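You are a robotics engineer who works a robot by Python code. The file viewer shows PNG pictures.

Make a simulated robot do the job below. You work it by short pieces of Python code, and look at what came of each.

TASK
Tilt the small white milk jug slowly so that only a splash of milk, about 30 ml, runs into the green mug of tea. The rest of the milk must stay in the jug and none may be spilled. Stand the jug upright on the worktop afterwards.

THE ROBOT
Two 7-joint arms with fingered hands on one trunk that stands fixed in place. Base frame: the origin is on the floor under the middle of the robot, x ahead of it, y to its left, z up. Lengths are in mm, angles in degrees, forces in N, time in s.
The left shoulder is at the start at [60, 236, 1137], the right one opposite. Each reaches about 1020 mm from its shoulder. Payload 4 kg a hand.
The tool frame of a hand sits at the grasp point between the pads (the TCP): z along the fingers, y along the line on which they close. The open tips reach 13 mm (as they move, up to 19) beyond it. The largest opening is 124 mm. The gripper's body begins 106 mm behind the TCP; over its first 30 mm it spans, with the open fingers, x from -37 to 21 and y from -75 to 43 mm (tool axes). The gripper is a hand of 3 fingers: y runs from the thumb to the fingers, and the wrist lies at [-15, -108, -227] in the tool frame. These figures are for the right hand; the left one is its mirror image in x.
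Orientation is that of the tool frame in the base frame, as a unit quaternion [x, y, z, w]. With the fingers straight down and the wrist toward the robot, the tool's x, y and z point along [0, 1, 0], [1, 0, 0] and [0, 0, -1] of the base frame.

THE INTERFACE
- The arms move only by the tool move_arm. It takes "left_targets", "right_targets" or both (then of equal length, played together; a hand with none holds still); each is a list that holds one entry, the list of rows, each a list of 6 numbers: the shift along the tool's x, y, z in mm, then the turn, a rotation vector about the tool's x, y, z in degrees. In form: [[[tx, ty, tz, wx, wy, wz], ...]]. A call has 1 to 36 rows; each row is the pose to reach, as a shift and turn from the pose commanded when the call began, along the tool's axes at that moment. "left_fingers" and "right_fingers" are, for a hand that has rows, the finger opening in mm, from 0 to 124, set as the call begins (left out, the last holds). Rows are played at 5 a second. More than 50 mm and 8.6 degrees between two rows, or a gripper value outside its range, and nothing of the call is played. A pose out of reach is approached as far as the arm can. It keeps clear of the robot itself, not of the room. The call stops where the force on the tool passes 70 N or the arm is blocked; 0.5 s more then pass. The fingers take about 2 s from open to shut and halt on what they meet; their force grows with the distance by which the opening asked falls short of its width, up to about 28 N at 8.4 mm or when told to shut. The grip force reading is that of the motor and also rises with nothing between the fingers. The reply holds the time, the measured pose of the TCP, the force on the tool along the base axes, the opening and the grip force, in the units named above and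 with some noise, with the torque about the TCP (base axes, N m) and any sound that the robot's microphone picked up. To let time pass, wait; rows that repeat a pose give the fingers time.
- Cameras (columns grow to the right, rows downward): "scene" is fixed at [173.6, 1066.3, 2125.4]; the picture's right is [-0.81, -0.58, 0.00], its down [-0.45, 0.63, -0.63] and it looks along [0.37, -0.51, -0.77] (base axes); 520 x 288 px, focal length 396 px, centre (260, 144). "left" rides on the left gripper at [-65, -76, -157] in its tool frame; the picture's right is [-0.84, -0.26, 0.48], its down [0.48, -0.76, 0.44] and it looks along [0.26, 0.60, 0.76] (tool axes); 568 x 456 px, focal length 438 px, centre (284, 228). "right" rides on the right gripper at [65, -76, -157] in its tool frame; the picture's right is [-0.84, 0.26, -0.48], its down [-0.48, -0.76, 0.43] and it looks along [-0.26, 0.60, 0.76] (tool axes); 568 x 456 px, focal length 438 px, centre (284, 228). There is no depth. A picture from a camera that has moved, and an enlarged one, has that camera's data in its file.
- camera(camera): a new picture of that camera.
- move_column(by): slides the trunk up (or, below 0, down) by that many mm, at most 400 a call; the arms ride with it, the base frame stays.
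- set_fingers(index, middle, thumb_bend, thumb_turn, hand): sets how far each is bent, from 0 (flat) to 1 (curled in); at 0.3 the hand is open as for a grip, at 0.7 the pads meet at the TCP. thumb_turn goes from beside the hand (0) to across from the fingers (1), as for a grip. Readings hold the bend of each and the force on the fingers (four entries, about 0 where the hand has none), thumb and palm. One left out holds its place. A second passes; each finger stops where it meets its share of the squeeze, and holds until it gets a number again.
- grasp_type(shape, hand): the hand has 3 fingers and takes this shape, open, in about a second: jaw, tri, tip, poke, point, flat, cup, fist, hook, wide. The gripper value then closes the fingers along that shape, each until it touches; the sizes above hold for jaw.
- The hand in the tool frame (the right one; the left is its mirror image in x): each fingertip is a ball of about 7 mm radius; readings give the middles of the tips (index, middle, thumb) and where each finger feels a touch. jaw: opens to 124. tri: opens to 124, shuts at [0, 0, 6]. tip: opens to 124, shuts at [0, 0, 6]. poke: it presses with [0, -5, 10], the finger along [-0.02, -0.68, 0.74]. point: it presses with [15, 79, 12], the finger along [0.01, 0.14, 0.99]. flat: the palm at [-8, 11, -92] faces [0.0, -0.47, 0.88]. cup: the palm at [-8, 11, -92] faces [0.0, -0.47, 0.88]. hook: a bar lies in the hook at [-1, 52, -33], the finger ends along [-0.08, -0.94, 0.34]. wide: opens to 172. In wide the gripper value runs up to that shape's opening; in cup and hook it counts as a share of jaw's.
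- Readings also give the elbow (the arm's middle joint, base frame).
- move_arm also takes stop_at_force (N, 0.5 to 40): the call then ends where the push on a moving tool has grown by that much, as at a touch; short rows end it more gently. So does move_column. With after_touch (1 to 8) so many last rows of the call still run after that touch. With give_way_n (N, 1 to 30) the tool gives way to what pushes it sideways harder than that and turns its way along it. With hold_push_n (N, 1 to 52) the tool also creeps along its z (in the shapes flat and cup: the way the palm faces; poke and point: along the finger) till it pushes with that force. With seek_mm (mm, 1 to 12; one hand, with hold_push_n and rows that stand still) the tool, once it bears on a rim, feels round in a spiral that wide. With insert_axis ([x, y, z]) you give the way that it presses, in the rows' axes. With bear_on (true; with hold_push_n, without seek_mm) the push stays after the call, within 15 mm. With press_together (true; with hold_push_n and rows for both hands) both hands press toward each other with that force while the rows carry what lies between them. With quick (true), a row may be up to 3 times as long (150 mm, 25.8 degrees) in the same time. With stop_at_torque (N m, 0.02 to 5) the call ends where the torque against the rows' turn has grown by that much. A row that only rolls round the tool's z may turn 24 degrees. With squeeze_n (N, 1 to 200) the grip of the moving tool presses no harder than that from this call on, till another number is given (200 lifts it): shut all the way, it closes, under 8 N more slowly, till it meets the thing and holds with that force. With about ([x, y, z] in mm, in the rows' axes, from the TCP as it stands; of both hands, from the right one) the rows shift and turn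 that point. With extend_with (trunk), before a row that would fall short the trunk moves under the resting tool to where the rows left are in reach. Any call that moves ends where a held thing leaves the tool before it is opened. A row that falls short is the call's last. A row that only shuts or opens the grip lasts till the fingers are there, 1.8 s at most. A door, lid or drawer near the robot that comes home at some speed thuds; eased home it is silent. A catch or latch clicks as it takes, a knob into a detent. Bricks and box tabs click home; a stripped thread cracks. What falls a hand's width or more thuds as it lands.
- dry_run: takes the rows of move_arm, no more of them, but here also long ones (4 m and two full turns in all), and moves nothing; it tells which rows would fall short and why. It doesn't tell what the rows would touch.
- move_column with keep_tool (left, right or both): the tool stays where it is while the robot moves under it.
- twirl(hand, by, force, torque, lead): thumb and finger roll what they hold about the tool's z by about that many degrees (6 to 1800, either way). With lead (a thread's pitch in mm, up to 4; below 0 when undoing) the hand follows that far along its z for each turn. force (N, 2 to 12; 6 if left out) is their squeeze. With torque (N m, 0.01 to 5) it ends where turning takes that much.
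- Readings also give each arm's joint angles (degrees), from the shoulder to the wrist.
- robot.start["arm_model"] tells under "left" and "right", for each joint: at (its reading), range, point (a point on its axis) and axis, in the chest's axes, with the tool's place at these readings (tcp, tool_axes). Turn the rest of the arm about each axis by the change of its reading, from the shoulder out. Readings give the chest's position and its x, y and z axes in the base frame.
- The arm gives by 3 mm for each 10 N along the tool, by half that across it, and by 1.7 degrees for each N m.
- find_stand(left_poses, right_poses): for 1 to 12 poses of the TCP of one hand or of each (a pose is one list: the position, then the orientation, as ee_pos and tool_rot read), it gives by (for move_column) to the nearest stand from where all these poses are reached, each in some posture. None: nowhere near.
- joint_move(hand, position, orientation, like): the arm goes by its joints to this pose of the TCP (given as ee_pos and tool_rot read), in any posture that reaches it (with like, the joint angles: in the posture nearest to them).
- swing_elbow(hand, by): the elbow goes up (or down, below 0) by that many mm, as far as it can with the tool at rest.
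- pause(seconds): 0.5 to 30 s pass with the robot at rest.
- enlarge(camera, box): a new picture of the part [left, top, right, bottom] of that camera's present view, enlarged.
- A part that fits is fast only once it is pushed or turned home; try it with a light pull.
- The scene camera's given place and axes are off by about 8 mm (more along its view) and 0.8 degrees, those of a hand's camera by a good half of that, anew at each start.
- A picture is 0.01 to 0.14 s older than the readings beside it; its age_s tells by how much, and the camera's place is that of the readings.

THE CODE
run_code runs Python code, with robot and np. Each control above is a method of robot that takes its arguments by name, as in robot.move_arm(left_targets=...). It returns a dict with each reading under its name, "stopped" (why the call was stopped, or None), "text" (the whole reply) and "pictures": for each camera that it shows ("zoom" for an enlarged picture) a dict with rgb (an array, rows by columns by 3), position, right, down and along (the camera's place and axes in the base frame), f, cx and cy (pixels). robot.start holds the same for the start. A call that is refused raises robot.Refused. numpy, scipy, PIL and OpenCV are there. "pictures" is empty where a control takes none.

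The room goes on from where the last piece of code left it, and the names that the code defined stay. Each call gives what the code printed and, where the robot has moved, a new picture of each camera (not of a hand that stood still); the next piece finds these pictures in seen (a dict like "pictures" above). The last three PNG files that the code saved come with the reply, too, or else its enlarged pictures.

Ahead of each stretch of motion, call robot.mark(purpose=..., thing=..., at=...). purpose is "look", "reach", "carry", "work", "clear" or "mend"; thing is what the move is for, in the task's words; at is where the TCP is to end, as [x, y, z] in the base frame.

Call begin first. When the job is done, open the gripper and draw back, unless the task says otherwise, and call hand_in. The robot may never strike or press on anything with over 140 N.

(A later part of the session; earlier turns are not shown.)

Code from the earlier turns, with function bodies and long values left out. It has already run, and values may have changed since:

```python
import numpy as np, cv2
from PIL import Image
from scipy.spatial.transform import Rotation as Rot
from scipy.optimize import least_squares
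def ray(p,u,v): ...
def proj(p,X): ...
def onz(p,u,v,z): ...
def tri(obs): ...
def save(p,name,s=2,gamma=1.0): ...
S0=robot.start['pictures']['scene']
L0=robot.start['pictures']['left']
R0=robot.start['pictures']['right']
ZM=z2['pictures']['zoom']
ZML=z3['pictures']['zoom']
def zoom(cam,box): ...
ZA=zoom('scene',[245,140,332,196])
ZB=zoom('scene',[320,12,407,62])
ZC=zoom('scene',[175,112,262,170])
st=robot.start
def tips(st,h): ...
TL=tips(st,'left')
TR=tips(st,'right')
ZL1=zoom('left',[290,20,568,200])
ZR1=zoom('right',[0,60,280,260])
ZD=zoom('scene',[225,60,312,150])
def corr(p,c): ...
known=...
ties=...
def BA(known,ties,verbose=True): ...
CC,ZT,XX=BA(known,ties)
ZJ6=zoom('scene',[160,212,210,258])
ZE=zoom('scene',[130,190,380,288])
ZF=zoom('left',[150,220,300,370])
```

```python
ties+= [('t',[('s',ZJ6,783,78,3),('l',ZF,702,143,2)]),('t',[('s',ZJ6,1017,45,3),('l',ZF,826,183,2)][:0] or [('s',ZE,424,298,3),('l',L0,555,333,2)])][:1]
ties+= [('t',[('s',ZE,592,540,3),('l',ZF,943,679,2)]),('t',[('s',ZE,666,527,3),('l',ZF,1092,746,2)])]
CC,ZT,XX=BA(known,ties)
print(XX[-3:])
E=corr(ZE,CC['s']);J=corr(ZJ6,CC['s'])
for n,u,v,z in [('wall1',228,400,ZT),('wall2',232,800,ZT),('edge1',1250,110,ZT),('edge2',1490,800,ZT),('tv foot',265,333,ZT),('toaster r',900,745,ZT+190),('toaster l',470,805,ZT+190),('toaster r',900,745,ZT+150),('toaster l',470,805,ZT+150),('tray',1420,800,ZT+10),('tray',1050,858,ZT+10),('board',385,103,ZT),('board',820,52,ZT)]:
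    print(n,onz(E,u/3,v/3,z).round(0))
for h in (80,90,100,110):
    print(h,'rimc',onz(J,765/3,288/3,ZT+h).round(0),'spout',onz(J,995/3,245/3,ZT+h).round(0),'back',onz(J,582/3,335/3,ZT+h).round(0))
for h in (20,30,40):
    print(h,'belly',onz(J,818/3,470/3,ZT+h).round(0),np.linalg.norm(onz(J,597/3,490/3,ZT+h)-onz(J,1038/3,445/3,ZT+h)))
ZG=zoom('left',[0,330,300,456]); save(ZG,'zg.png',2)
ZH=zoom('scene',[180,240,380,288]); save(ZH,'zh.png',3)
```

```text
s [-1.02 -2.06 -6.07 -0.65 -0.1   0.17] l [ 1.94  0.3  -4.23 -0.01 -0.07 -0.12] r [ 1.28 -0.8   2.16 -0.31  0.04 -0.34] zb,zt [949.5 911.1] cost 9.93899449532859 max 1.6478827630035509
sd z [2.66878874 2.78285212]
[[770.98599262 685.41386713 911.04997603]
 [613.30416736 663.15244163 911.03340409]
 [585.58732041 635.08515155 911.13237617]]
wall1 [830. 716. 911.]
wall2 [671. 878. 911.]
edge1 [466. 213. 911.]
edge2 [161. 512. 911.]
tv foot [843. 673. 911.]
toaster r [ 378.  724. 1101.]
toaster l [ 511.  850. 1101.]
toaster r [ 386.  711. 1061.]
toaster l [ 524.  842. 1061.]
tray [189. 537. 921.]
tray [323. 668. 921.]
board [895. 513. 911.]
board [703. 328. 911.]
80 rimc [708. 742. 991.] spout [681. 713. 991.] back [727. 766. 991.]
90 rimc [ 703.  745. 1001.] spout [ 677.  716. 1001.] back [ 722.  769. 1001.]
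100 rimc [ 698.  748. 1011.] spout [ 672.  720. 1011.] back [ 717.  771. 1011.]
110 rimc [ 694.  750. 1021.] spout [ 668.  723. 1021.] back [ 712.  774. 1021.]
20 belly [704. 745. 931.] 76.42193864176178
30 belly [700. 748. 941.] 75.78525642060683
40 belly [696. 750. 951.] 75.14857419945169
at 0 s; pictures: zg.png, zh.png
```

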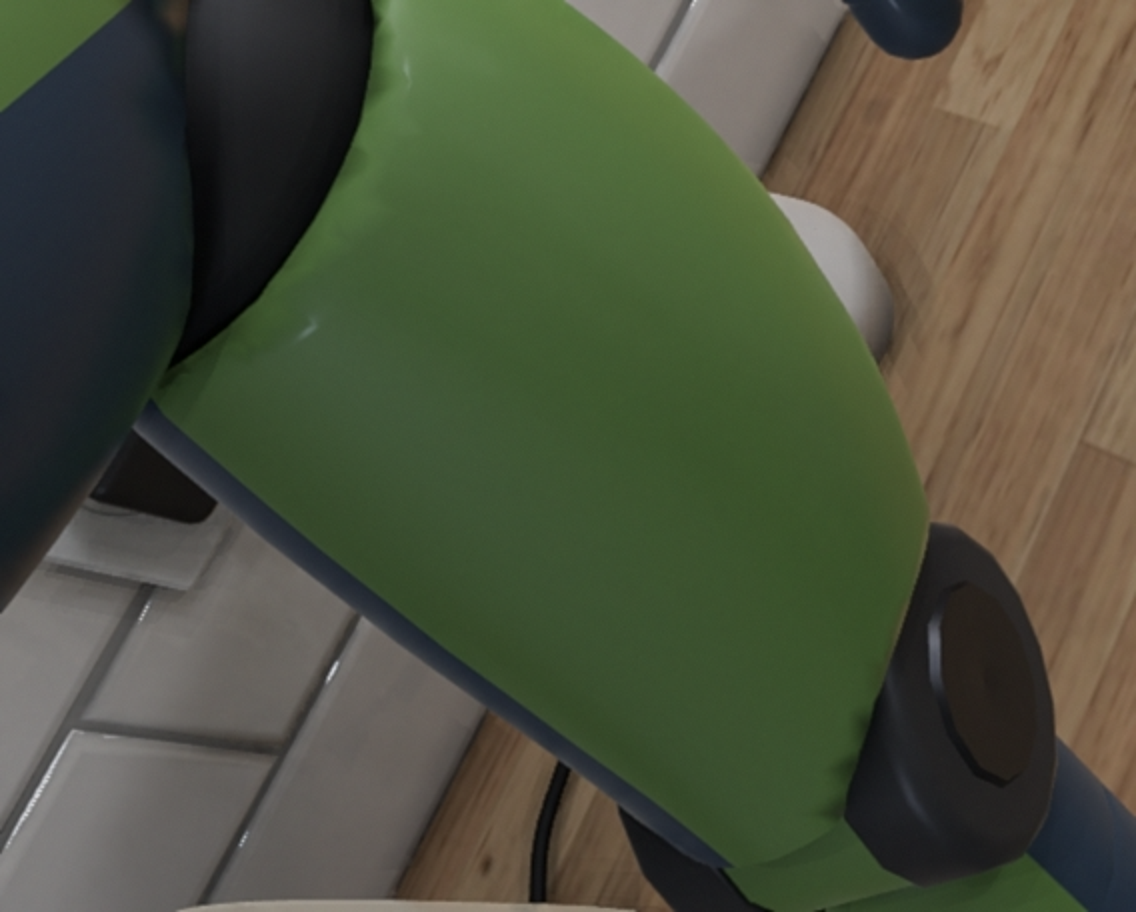

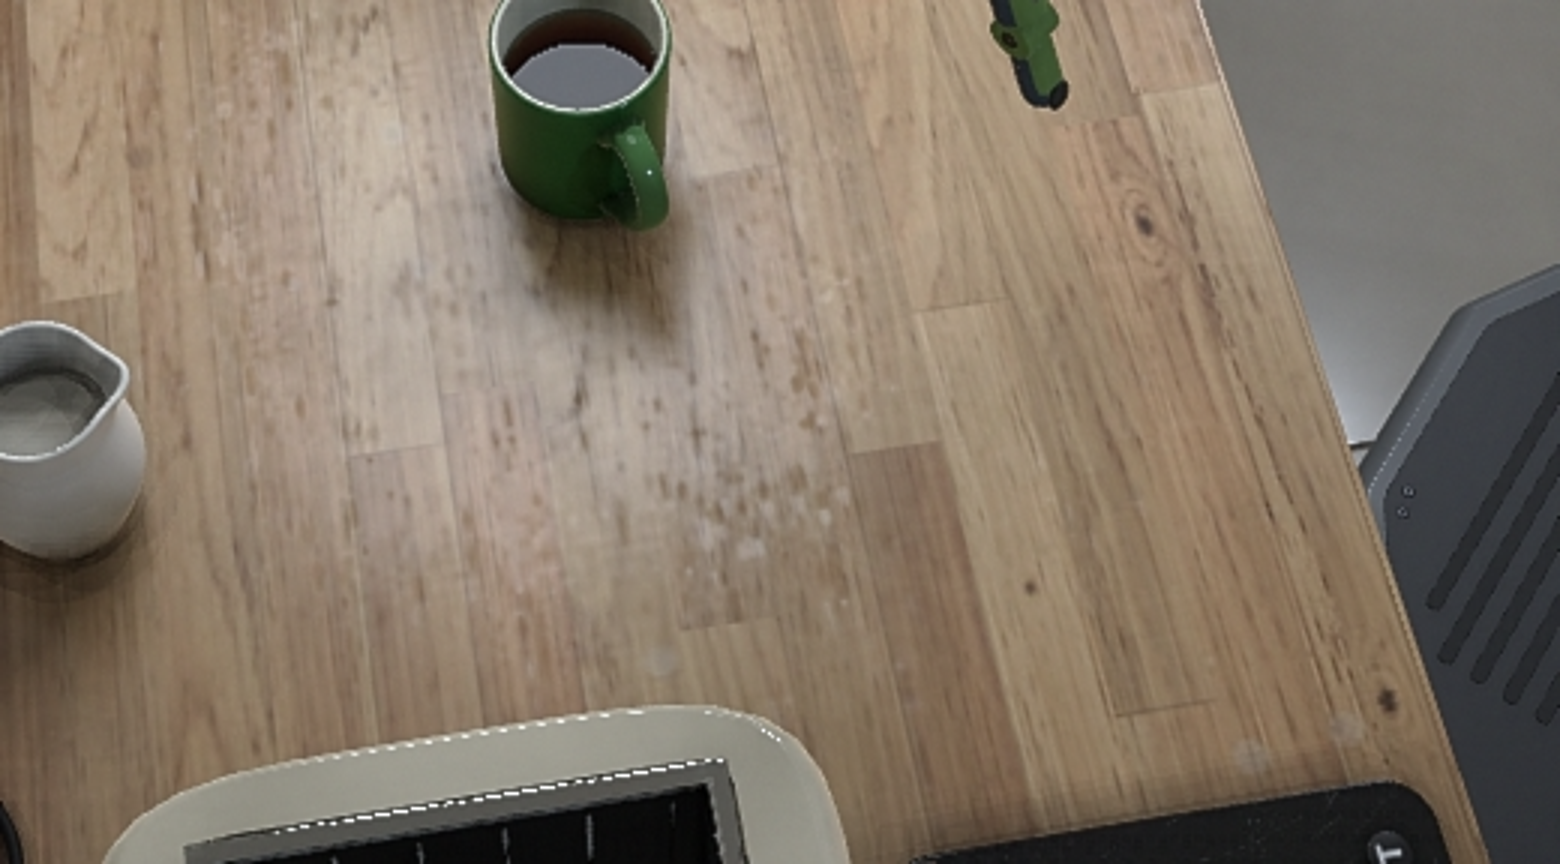

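```python
A_=np.array([1,1,0])/2**.5;B_=np.array([-1,1,0])/2**.5;UZ=np.array([0,0,1.])
ab=lambda P:np.array([np.dot(P,A_),np.dot(P,B_),P[2]]).round(0)
G=corr(ZG,CC['l'])
print('socket corner',[ (ab(x[0]),x[1]) for x in [tri([(E,192/3,772/3),(G,190/2,588/2)])]])
print('plug corner',[ (ab(x[0]),x[1]) for x in [tri([(E,240/3,685/3),(G,205/2,522/2)])]])
# hand geometry from the right hand in the scene picture
Bc=corr(ZB,CC['s']);RR=Rot.from_quat(st['right_tool_rot']).as_matrix();PR=np.array(st['right_ee_pos'])
def onx(p,u,v,x):
    o,d=ray(p,u,v);o=RR.T@(o-PR);d=RR.T@d;return (o+d*(x-o[0])/d[0]).round(0)
for n,u,v,x in [('root',432,100,20),('pip',302,223,22),('dip',269,307,18),('tip',278,358,8),('troot',655,120,5),('tmcp',677,315,14),('tip j',704,443,9),('ttip',726,516,0),('thenar in',597,170,0),('thenar in2',612,240,0),('thenar out',715,170,0),('palm',530,138,15),('cam1',815,163,65),('cam2',778,103,65),('cam3',912,95,65),('cam4',873,45,65)]:
    print(n,onx(Bc,u/2,v/2,x))
def jugframe(az):
    s=np.array([np.cos(np.radians(az)),np.sin(np.radians(az)),0]);l=np.cross(UZ,s);return np.stack([s,l,UZ],1)
def graspR(az,phi,rho=0):
    F=jugframe(az+rho);s,l,u=F.T;c,n=np.cos(np.radians(phi)),np.sin(np.radians(phi))
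    z=-n*s-c*u;y=l;x=np.cross(y,z);return np.stack([x,y,z],1)
cmdP=np.array(st['left_ee_pos'],float);cmdR=Rot.from_quat([2**-.5,2**-.5,0,0]).as_matrix()
def rows(poses,P0=None,R0_=None):
    P0=cmdP if P0 is None else P0;R0_=cmdR if R0_ is None else R0_
    return [[float(v) for v in np.r_[R0_.T@(P-P0),np.degrees(Rot.from_matrix(R0_.T@R).as_rotvec())]] for P,R in poses]
JG=np.array([700,747,ZT+42.])
for phi,rho in ((15,0),(20,0),(25,0),(15,12)):
    Rg=graspR(228,phi,rho)
    Ft=Rot.from_rotvec(jugframe(228)[:,1]*np.radians(75)).as_matrix()
    ps=[(JG-Rg[:,2]*150,Rg),(JG,Rg),(JG+np.array([-30,-30,110]),Rg),(np.array([660,520,1060.]),Rg),(np.array([665,530,1050.]),Ft@Rg)]
    r=robot.dry_run(left_targets=[rows(ps)])
    print(phi,rho,r['text'])
```

```text
socket corner [(array([1085.,  191., 1062.]), [0.2, 0.2])]
plug corner [(array([1059.,  165., 1086.]), [0.1, 0.1])]
root [  20.   35. -102.]
pip [ 22.  64. -52.]
dip [ 18.  70. -19.]
tip [ 8. 69.  5.]
troot [   5.  -22. -109.]
tmcp [ 14. -44. -62.]
tip j [  9. -59. -23.]
ttip [  0. -68.   4.]
thenar in [  0.  -8. -85.]
thenar in2 [  0. -17. -67.]
thenar out [  0. -40. -98.]
palm [ 15.   7. -98.]
cam1 [  65.  -82. -154.]
cam2 [  65.  -69. -165.]
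cam3 [  65. -100. -180.]
cam4 [  65.  -88. -189.]
15 0 every row is in reach
left fingertips at the last pose, as now bent (base frame): [[718.0, 487.0, 1043.0], [718.0, 487.0, 1060.0], [614.0, 577.0, 1051.0]]
20 0 every row is in reach
left fingertips at the last pose, as now bent (base frame): [[719.0, 488.0, 1043.0], [718.0, 487.0, 1060.0], [614.0, 577.0, 1051.0]]
25 0 every row is in reach
left fingertips at the last pose, as now bent (base frame): [[719.0, 488.0, 1044.0], [717.0, 486.0, 1061.0], [614.0, 577.0, 1051.0]]
15 12 every row is in reach
left fingertips at the last pose, as now bent (base frame): [[721.0, 490.0, 1057.0], [718.0, 492.0, 1074.0], [612.0, 574.0, 1037.0]]
at 0 s; pictures: scene
```

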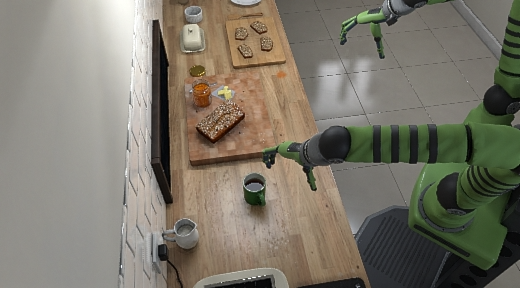

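```python
from scipy.spatial.transform import Slerp
RL0=Rot.from_quat(st['left_tool_rot']).as_matrix();PL0=np.array(st['left_ee_pos'])
def camat(P,R):
    q=dict(L0);M=R@RL0.T
    q['position']=P+M@(L0['position']-PL0)
    for k in('right','down','along'):q[k]=M@L0[k]
    return q
def slerp(Ra,Rb,t): return Ra@Rot.from_rotvec(Rot.from_matrix(Ra.T@Rb).as_rotvec()*t).as_matrix()
Rg=graspR(228,22)
def bez(pts,t):
    pts=[np.array(p,float) for p in pts]
    while len(pts)>1: pts=[a+(b-a)*t for a,b in zip(pts[:-1],pts[1:])]
    return pts[0]
jb=np.array([700,747,ZT]);
pre=JG-Rg[:,2]*90
for t in np.linspace(0,1,11):
    P=bez([cmdP,JG-Rg[:,2]*190+np.array([-30,-30,0]),pre],t);R=slerp(cmdR,Rg,min(1,t*1.15))
    c=camat(P,R);d=jb+UZ*45-c['position']
    print(round(t,1),P.round(0),proj(c,[jb,jb+UZ*95]).round(0).tolist(),'elev',np.degrees(np.arcsin(-d[2]/np.linalg.norm(d))).round(0),np.linalg.norm(d).round(0))
for P,ph,az in (([570,640,1110],30,235),([580,640,1090],35,235),([560,640,1130],25,240),([590,660,1080],30,228),([600,665,1070],35,228)):
    c=camat(np.array(P,float),graspR(az,ph));d=jb+UZ*45-c['position']
    print(P,ph,az,proj(c,[jb,jb+UZ*95]).round(0).tolist(),'elev',np.degrees(np.arcsin(-d[2]/np.linalg.norm(d))).round(0),np.linalg.norm(d).round(0))
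```

```text
0.0 [ 460.  526. 1237.] [[223.0, 303.0], [179.0, 280.0]] elev 46.0 609.0
0.1 [ 492.  553. 1216.] [[240.0, 328.0], [191.0, 307.0]] elev 47.0 566.0
0.2 [ 521.  578. 1194.] [[259.0, 349.0], [205.0, 330.0]] elev 47.0 525.0
0.3 [ 548.  602. 1174.] [[280.0, 367.0], [221.0, 351.0]] elev 48.0 485.0
0.4 [ 573.  624. 1153.] [[302.0, 382.0], [238.0, 367.0]] elev 49.0 447.0
0.5 [ 596.  644. 1133.] [[326.0, 392.0], [255.0, 380.0]] elev 49.0 411.0
0.6 [ 616.  663. 1113.] [[349.0, 397.0], [272.0, 389.0]] elev 50.0 377.0
0.7 [ 635.  680. 1094.] [[372.0, 398.0], [286.0, 392.0]] elev 50.0 345.0
0.8 [ 651.  696. 1074.] [[392.0, 393.0], [297.0, 390.0]] elev 50.0 314.0
0.9 [ 665.  710. 1055.] [[405.0, 383.0], [301.0, 382.0]] elev 50.0 287.0
1.0 [ 677.  722. 1037.] [[408.0, 372.0], [295.0, 368.0]] elev 50.0 262.0
[570, 640, 1110] 30 235 [[368.0, 375.0], [283.0, 380.0]] elev 39.0 409.0
[580, 640, 1090] 35 235 [[380.0, 374.0], [287.0, 383.0]] elev 35.0 390.0
[560, 640, 1130] 25 240 [[352.0, 361.0], [275.0, 360.0]] elev 42.0 430.0
[590, 660, 1080] 30 228 [[368.0, 389.0], [271.0, 397.0]] elev 38.0 367.0
[600, 665, 1070] 35 228 [[389.0, 381.0], [285.0, 393.0]] elev 36.0 351.0
at 0 s; pictures: none, as the robot has not moved
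```

```python
def ease(n):
    t=np.arange(1,n+1)/n; return (1-np.cos(np.pi*t))/2
LOG=[]
def go(poses,**kw):
    global cmdP,cmdR,last
    r=robot.move_arm(left_targets=[rows(poses)],**kw)
    if r['stopped'] is None:
        cmdP,cmdR=np.array(poses[-1][0],float),poses[-1][1]
    else:
        cmdP=np.array(r['left_ee_pos'],float);cmdR=Rot.from_quat(r['left_tool_rot']).as_matrix()
    last=r;LOG.append(r)
    Rm=Rot.from_quat(r['left_tool_rot']).as_matrix()
    print('stopped',r['stopped'],'| err',(np.array(r['left_ee_pos'])-poses[-1][0]).round(1),np.degrees(Rot.from_matrix(Rm@poses[-1][1].T).as_rotvec()).round(2))
    print('\n'.join(l for l in r['text'].split('\n') if not l.startswith('right_')))
    return r
Rg=graspR(228,22)
P1=JG+Rg@np.array([-10,-32,-145.])
print(P1,proj(camat(P1,Rg),[jb,jb+UZ*95]))
print('toaster edge from left cam',[ab(onz(corr(L0,CC['l']),110,454,z)) for z in (1060,1080,1100,1120)],[ab(onz(E,700/3,760/3,z)) for z in (1060,1080,1100,1120)])
robot.mark(purpose='reach',thing='small white milk jug',at=[float(v) for v in JG])
P0=cmdP.copy();Ra=cmdR.copy()
ps=[(bez([P0,(P0+P1)/2+np.array([0,0,25]),P1],t),slerp(Ra,Rg,t)) for t in ease(14)]
r1=go(ps,left_fingers=106)
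```

```text
[ 633.66948777  721.1557526  1083.77851961] [[397.71748169 350.96609905]
 [307.9211286  343.02038762]]
toaster edge from left cam [array([ 935.,  213., 1060.]), array([ 915.,  204., 1080.]), array([ 895.,  194., 1100.]), array([ 874.,  185., 1120.])] [array([ 864.,  221., 1060.]), array([ 864.,  229., 1080.]), array([ 864.,  237., 1100.]), array([ 865.,  244., 1120.])]
stopped None | err [-1.1  0.5 -0.8] [-0.37  0.13 -0.07]
time: 4.3
left_ee_pos: [632.6, 721.7, 1083.0]
left_tool_rot: [0.897, 0.399, 0.172, -0.075]
left_contact_force: [0.1, -0.3, -0.1]
left_ft_torque: [-0.03, 0.01, 0.04]
left_finger_gap: 101.2
left_grip_force: 0.0
left_shape: jaw
left_bend: [0.36, 0.36, 0.38, 0.98]
left_finger forces: [0.0, 0.0, 0.0, 0.0, 0.1, 0.1]
left_fingertips: [[-8.3, 61.1, 4.7], [9.1, 59.7, 4.7], [0.2, -61.0, 3.9]]
left_joint angles: [35.4, 31.0, -13.4, 64.8, 37.6, 55.8, -115.1]
left_elbow: [249.2, 481.3, 1391.5]
left joints allow a turn about the tool's z of: [50.0, -230.0]
trunk travel left (down, up): [-500.0, 90.0]
chest position: [1.8, 1.5, 1137.0]
chest axes: [[1.0, 0.0, -0.0017], [0.0, 1.0, -0.0014], [0.0017, 0.0014, 1.0]]
at 4 s; pictures: scene, left
```

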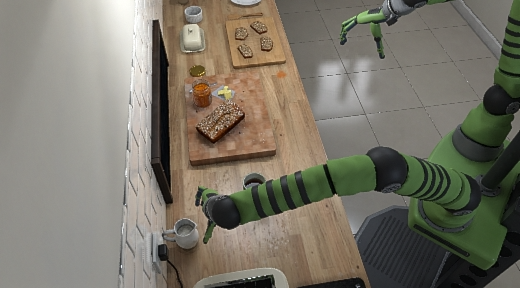

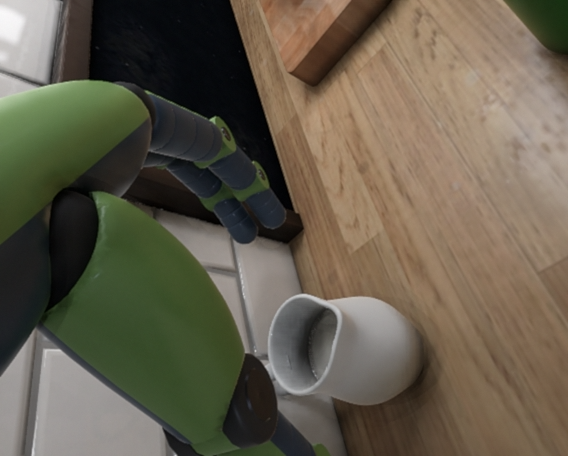

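```python
L1=seen['left'];S1=seen['scene']
ZK=zoom('left',[250,265,440,425]); save(ZK,'zk.png',2.5,0.8); print(ZK['f'],ZK['cx'],ZK['cy'])
ZK2=zoom('left',[255,288,365,402]); save(ZK2,'zk2.png',2,0.6); print(ZK2['f'],ZK2['cx'],ZK2['cy'])
ZK3=zoom('left',[280,40,568,290]); save(ZK3,'zk3.png',2)
ZS1=zoom('scene',[165,180,255,255])
```

```text
1247.6 110.2 -105.4
1751.0 180.0 -240.0
at 4 s; pictures: zk.png, zk2.png, zk3.png
```

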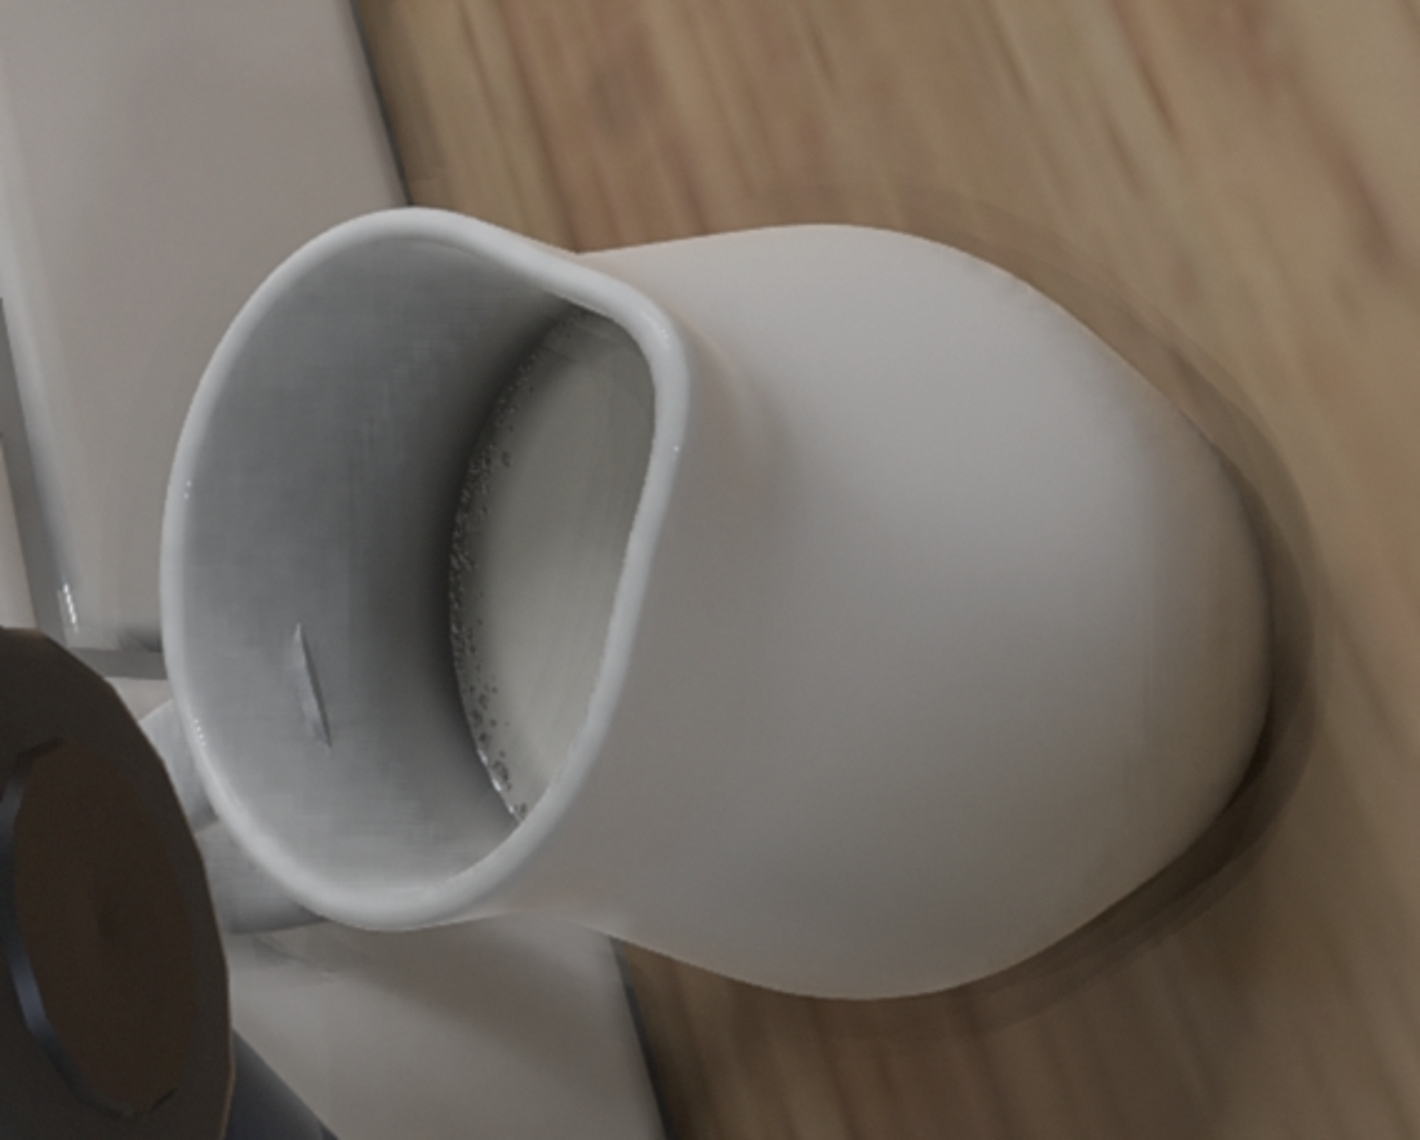

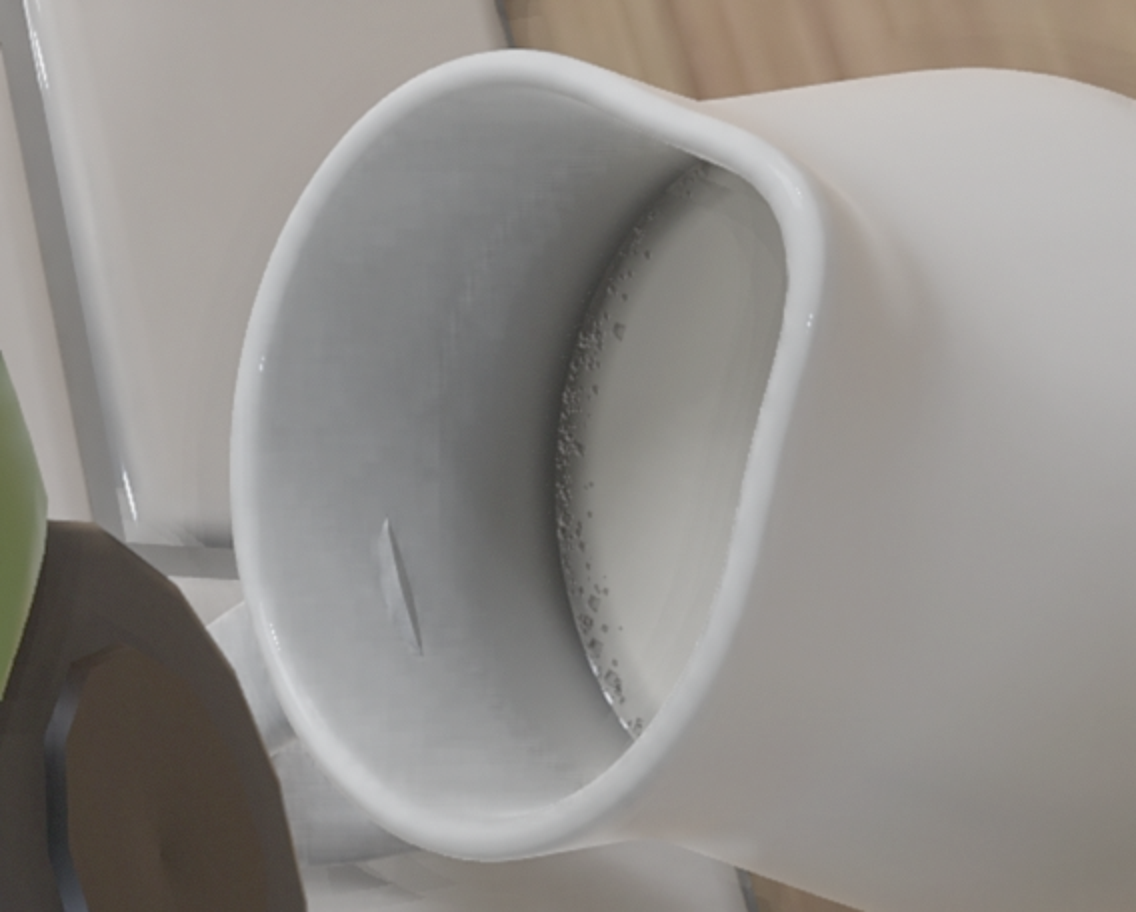

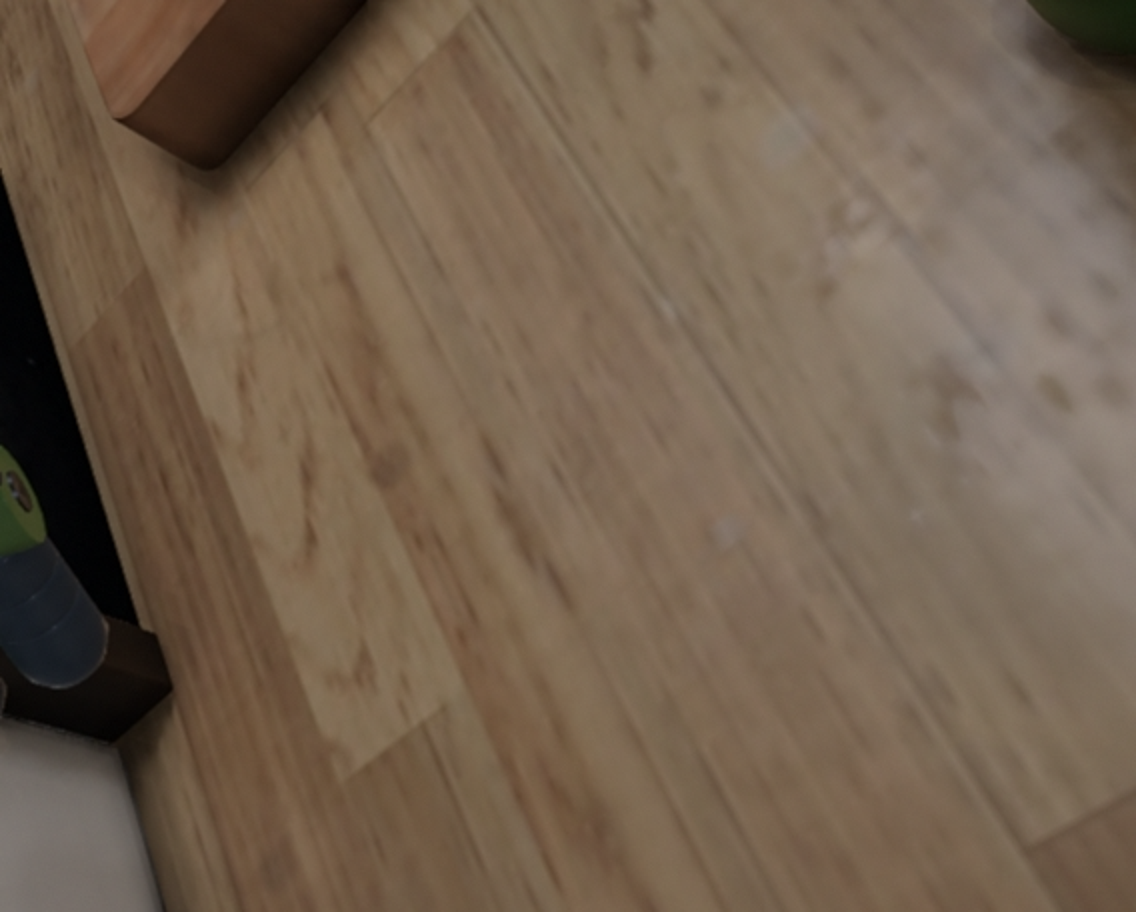

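```python
ties=ties[:23]+[
('t',[('s',ZJ6,783,78,3),('l',ZF,702,143,2),('l',ZK3,341,781,2)]),
('t',[('s',ZE,592,540,3),('l',ZF,943,679,2),('l',ZK3,1031,845,2)]),
('t',[('s',ZE,666,527,3),('l',ZF,1092,746,2)]),
('t',[('l',ZF,1044,288,2),('l',ZK3,726,531,2)]),
('t',[('s',ZE,424,298,3),('l',ZK3,388,468,2)]),
('t',[('s',ZE,475,148,3),('l',ZL1,192,632,2),('l',ZK3,369,124,2)]),
('t',[('s',ZE,330,122,3),('l',ZL1,39,541,2),('l',ZK3,146,268,2)]),
('f',[('s',ZE,265,333,3),('l',ZK3,173,690,2)]),
]
TL1=tips(r1,'left')
CC,ZT,XX=BA(known,ties); print(XX[-8:].round(1))
J=corr(ZJ6,CC['s']);K=corr(ZK,CC['l']);K2=corr(ZK2,CC['l'])
print('spout tip',tri([(J,992/3,240/3),(K,672/2.5,335/2.5)]))
# silhouettes
silK=np.array([(600,252),(680,239),(760,228),(830,224),(900,232),(970,257),(1040,294),(1110,351),(1180,412),(1230,475),(1258,540),(1271,620),(1271,700),(1255,765),(1215,820),(1150,877),(1080,926),(1010,968),(940,991),(870,998),(800,994),(730,975),(660,950),(600,929)])/2.5
silJ=np.array([(990,312),(1015,350),(1032,400),(1038,450),(1030,510),(1008,565),(975,618),(930,662),(880,686),(830,692),(780,688),(730,670),(680,640),(640,603),(612,560)])/3
rimoutK=np.array([(450,212),(410,208),(360,216),(310,245),(260,291),(215,355),(185,425),(166,510),(161,580),(166,660),(182,735),(212,808),(255,866),(310,908),(360,927),(400,930),(450,922)])/2.5
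rimoutJ=np.array([(860,138),(820,124),(780,120),(730,127),(680,147),(635,180),(600,222),(580,270),(574,315),(583,365),(610,413),(650,444),(700,460),(750,462),(800,454),(850,432)])/3
riminK2=np.array([(540,84),(500,81),(450,90),(400,120),(350,165),(305,235),(275,310),(259,400),(256,470),(262,560),(285,655),(320,725),(370,782),(430,815),(490,822),(540,812),(590,785)])/2
def raydist_rz(p,pts,c,zs):
    out=[]
    for u,v in pts:
        o,d=ray(p,u,v);P=o+np.outer((zs-o[2])/d[2],d);out.append(np.hypot(P[:,0]-c[0],P[:,1]-c[1]))
    return np.array(out)
def torus_res(p,pts,c,zc,Rm):
    zs=np.linspace(zc-4,zc+4,81);r=raydist_rz(p,pts,c,zs);return np.hypot(r-Rm,zs-zc).min(1)
def f(x):
    c=x[:2]
    return np.r_[torus_res(K,rimoutK,c,x[2],x[3])-x[4],torus_res(J,rimoutJ,c,x[2],x[3])-x[4],(x[4]-1.5)*3]
s=least_squares(f,[700,747,1003,28,1.5],diff_step=1e-4);print(s.x,s.fun.round(1))
for p,pts in ((K,rimoutK),(J,rimoutJ)):
    for z in (998,1002,1006):
        P=np.array([onz(p,u,v,z) for u,v in pts]);q=least_squares(lambda x:np.hypot(P[:,0]-x[0],P[:,1]-x[1])-x[2],[700,747,30]);print(z,q.x.round(1),q.fun.std().round(2))
```

```text
s [-1.69 -4.01 -7.62 -0.78 -0.06  0.01] l [ 0.1  -0.15 -2.73 -0.23  0.23 -0.15] r [ 1.63 -0.88  3.54 -0.37 -0.05 -0.5 ] zb,zt [947.2 909.2] cost 16.01290555860179 max 1.4834057833500536
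sd z [2.41788934 2.41614327]
[[769.6 685.7 909.1]
 [611.9 662.9 909.1]
 [584.5 635.2 909.2]
 [684.9 613.1 909.2]
 [784.  604.2 909.2]
 [828.5 507.  909.2]
 [912.4 544.6 909.2]
 [842.1 673.9 908.8]]
spout tip (array([ 672.59773748,  719.62668454, 1008.47308557]), [0.3, 0.3])
[ 697.34626018  748.77519973 1009.24355111   29.58781327    1.47048884] [ 0.2  0.2  0.2 -0.1 -0.2 -0.1 -0.  -0.1 -0.1 -0.1 -0.   0.1  0.1  0.
  0.2  0.2  0.4 -0.2  0.   0.1  0.1  0.1 -0.1 -0.  -0.2 -0.1 -0.1  0.3
  0.2 -0.1 -0.4 -0.3 -0.4 -0.1]
998 [709.4 752.7  33.1] 0.16
1002 [705.2 751.4  32.5] 0.16
1006 [701.1 750.   31.8] 0.15
998 [702.7 745.5  31.4] 0.19
1002 [700.9 746.7  31.3] 0.19
1006 [699.  747.8  31.2] 0.19
at 4 s; pictures: none, as the robot has not moved
```

```python
from scipy.interpolate import PchipInterpolator, CubicSpline
jc=s.x[:2].copy();zr=s.x[2]
import matplotlib; matplotlib.use('Agg')
```

```text
Traceback (most recent call last):
  File "code12", line 4, in <module>
    import matplotlib; matplotlib.use('Agg')
    ^^^^^^^^^^^^^^^^^
ModuleNotFoundError: No module named 'matplotlib'
at 4 s; pictures: none, as the robot has not moved
```

```python
zs=np.linspace(ZT-5,ZT+105,221)
img=np.full((1150,620,3),255,np.uint8)
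def pl(r,z,col,th=1):
    pts=np.stack([r*10+20,1100-(z-ZT)*10],1).astype(np.int32);cv2.polylines(img,[pts],False,col,th,cv2.LINE_AA)
for z in range(0,101,10): pl(np.array([0,60]),np.array([z,z])+ZT,(210,210,210));cv2.putText(img,str(z),(0,1100-z*10),0,0.5,(0,0,0))
for r in range(0,61,10): pl(np.array([r,r]),np.array([0,105])+ZT,(210,210,210));cv2.putText(img,str(r),(r*10+15,1130),0,0.5,(0,0,0))
rk=raydist_rz(K,silK,jc,zs);rj=raydist_rz(J,silJ,jc,zs)
for i,r in enumerate(rk): pl(r,zs,(255,0,0) if i<12 else (255,150,0))
for i,r in enumerate(rj): pl(r,zs,(0,0,255) if i<7 else (0,180,255))
milkK2=np.array([(700,165),(665,193),(630,232),(598,280),(575,340),(560,410),(556,480),(560,550),(572,615),(593,675),(615,713),(634,738)])/2
for r in raydist_rz(K2,milkK2,jc,zs): pl(r,zs,(0,160,0))
milkJ=np.array([(628,372),(640,335),(665,298),(700,267),(745,243),(795,232),(845,235),(890,252),(925,280)])/3
for r in raydist_rz(J,milkJ,jc,zs): pl(r,zs,(160,0,160))
Image.fromarray(img).save('prof.png')
sp=tri([(J,992/3,240/3),(K,672/2.5,335/2.5)])[0]; print(np.degrees(np.arctan2(*(sp[:2]-jc)[::-1]))%360,np.linalg.norm(sp[:2]-jc))
save(ZJ6['rgb'][30:160,180:345],'zj2.png',8,0.6)
```

```text
229.6671057898586 38.23774722915878
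at 4 s; pictures: prof.png, zj2.png
```

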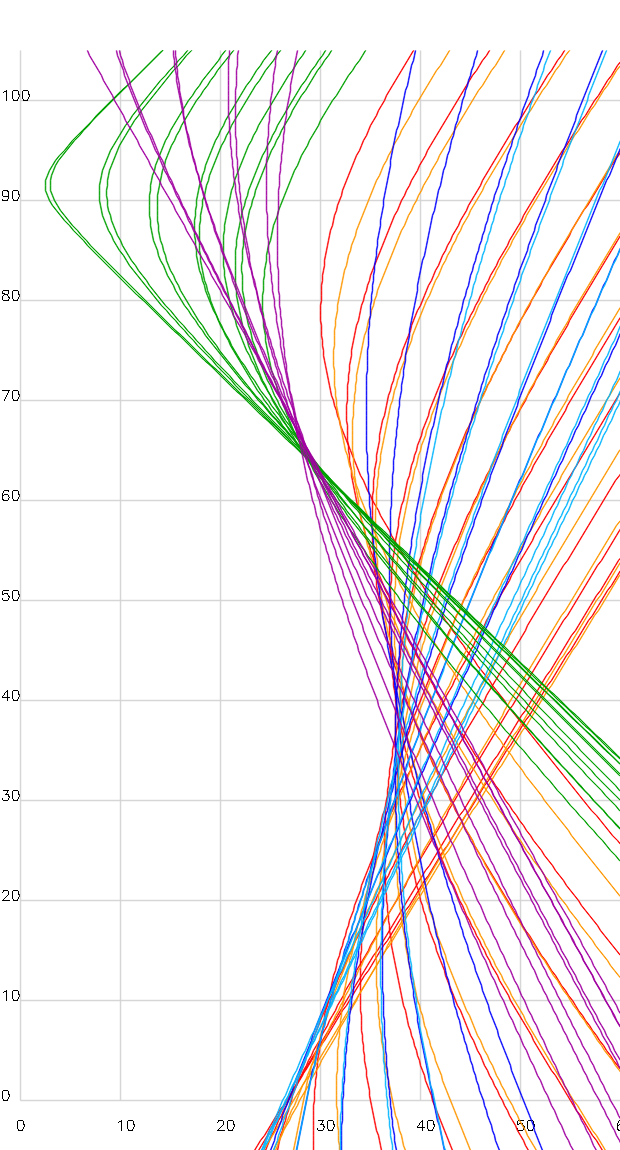

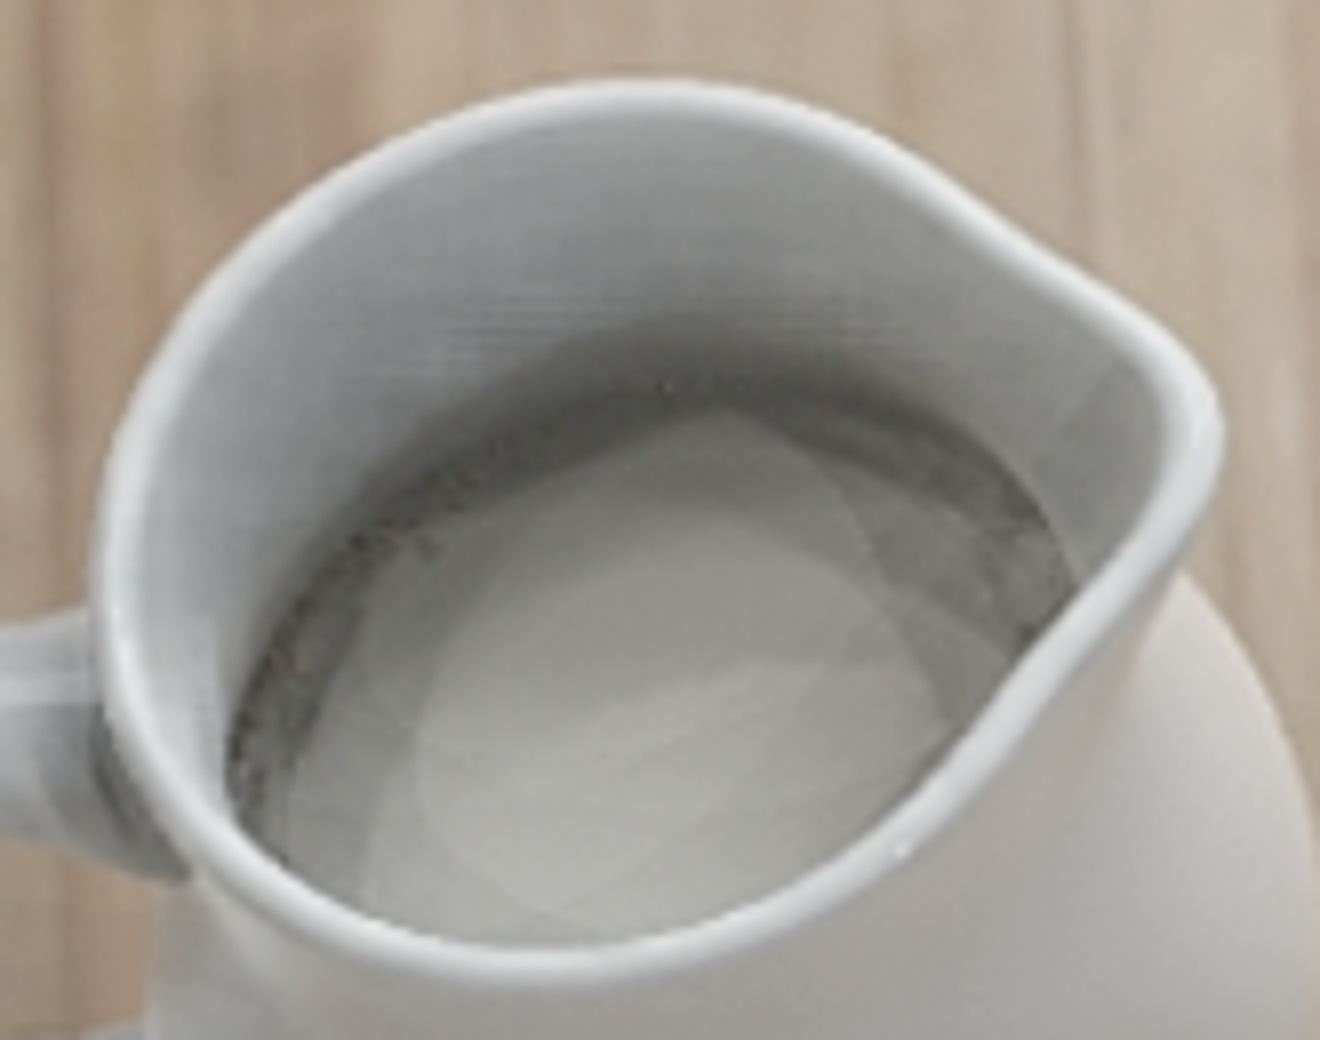

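```python
o,d=ray(K2,402/2,587/2)
for z in np.arange(ZT+78,ZT+92,2):
    P=o+d*(z-o[2])/d[2];v=P[:2]-jc;print(round(z-ZT),np.hypot(*v).round(1),np.degrees(np.arctan2(v[1],v[0])).round(1)+180)
AZ=229.5
Rg=graspR(AZ,22)
PG=np.r_[jc,ZT+41.5]-Rg[:,2]*6
robot.mark(purpose='reach',thing='small white milk jug',at=[float(v) for v in PG])
P0=cmdP.copy();Ra=cmdR.copy()
ps=[(bez([P0,PG-Rg[:,2]*105,PG-Rg[:,2]*70,PG],t),slerp(Ra,Rg,min(1,2*t))) for t in ease(12)]
print(np.array([Rg.T@(p-PG) for p,_ in ps]).round(1))
r2=go(ps)
```

```text
78 35.6 219.5
80 33.5 220.8
82 31.4 222.2
84 29.3 223.8
86 27.2 225.7
88 25.2 227.9
90 23.2 230.4
[[-7.600e+00 -2.900e+01 -1.389e+02]
 [-6.500e+00 -2.480e+01 -1.336e+02]
 [-4.900e+00 -1.900e+01 -1.250e+02]
 [-3.400e+00 -1.290e+01 -1.135e+02]
 [-2.000e+00 -7.600e+00 -9.950e+01]
 [-1.000e+00 -3.800e+00 -8.320e+01]
 [-4.000e-01 -1.600e+00 -6.520e+01]
 [-1.000e-01 -5.000e-01 -4.650e+01]
 [-0.000e+00 -1.000e-01 -2.860e+01]
 [-0.000e+00 -0.000e+00 -1.360e+01]
 [-0.000e+00 -0.000e+00 -3.500e+00]
 [ 0.000e+00  0.000e+00  0.000e+00]]
stopped None | err [-0.5 -0.1  0.4] [-0.17 -0.18  0.08]
time: 7.1
left_ee_pos: [695.4, 747.0, 956.6]
left_tool_rot: [0.891, 0.412, 0.174, -0.078]
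left_contact_force: [0.2, 0.4, 0.1]
left_ft_torque: [0.0, 0.01, 0.02]
left_finger_gap: 101.2
left_grip_force: 0.0
left_shape: jaw
left_bend: [0.36, 0.36, 0.38, 0.98]
left_finger forces: [0.1, 0.0, 0.0, 0.0, 0.1, 0.0]
left_fingertips: [[-8.3, 61.1, 4.7], [9.1, 59.7, 4.7], [0.2, -61.0, 3.9]]
left_joint angles: [39.3, 48.9, -10.2, 50.2, 39.8, 51.5, -116.3]
left_elbow: [306.7, 512.2, 1282.5]
left joints allow a turn about the tool's z of: [20.0, -50.0]
trunk travel left (down, up): [-500.0, 90.0]
chest position: [2.1, 1.7, 1137.0]
chest axes: [[1.0, 0.0, -0.0019], [0.0, 1.0, -0.0016], [0.0019, 0.0016, 1.0]]
at 7 s; pictures: scene, left
```

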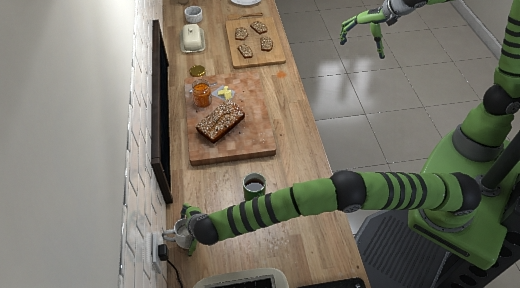

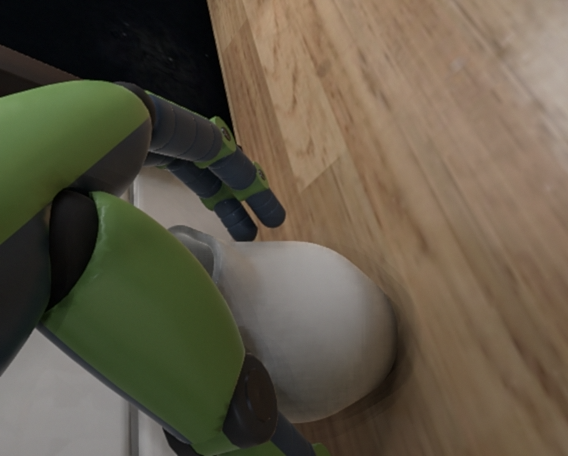

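```python
L2=seen['left']
ZN=zoom('left',[150,200,430,440]); N=corr(ZN,CC['l'])
zo=np.array([0,5,10,20,30,38,45,50,55,60,65,70,75,80,85,90,100]);ro=np.array([26.5,28.7,31,34.5,37,37.5,37,36.2,35.1,33.8,32.5,31.3,30.2,29.6,29.5,29.9,31.1])
def overlay(p,raw,curves,name,s=2,gamma=0.8):
    im=np.array(Image.fromarray((255*(raw['rgb']/255.)**gamma).astype(np.uint8)).resize((int(raw['rgb'].shape[1]*s),int(raw['rgb'].shape[0]*s)),Image.BICUBIC))
    for C,col in curves:
        cv2.polylines(im,[(proj(p,C)*s*16).astype(np.int32)],False,col,1,cv2.LINE_AA,4)
    Image.fromarray(im).save(name)
th=np.linspace(0,2*np.pi,91)
def circ(c,r,F=np.eye(3)): return np.array(c)+(np.stack([r*np.cos(th),r*np.sin(th),0*th],1))@F.T
FJ=jugframe(AZ);JB=np.r_[jc,ZT]
cur=[(circ(JB+UZ*z,r),(255,0,0)) for z,r in zip(zo,ro) if z in (0,10,20,30,38,50,60,100)]
cur.append((circ(JB+FJ@np.array([38.2,0,99.3]),1),(0,255,0)))
overlay(N,ZN,cur,'zn.png')
MUG0=[zoom('scene',[230,165,278,213]) for i in range(3)]
save(MUG0[0],'mug0.png',3); print(MUG0[0]['f'],MUG0[0]['cx'],MUG0[0]['cy'])
ZS2=zoom('scene',[160,195,230,260]); save(ZS2,'zs2.png',2)
```

```text
2373.8 296.0 -126.0
at 7 s; pictures: zn.png, mug0.png, zs2.png
```

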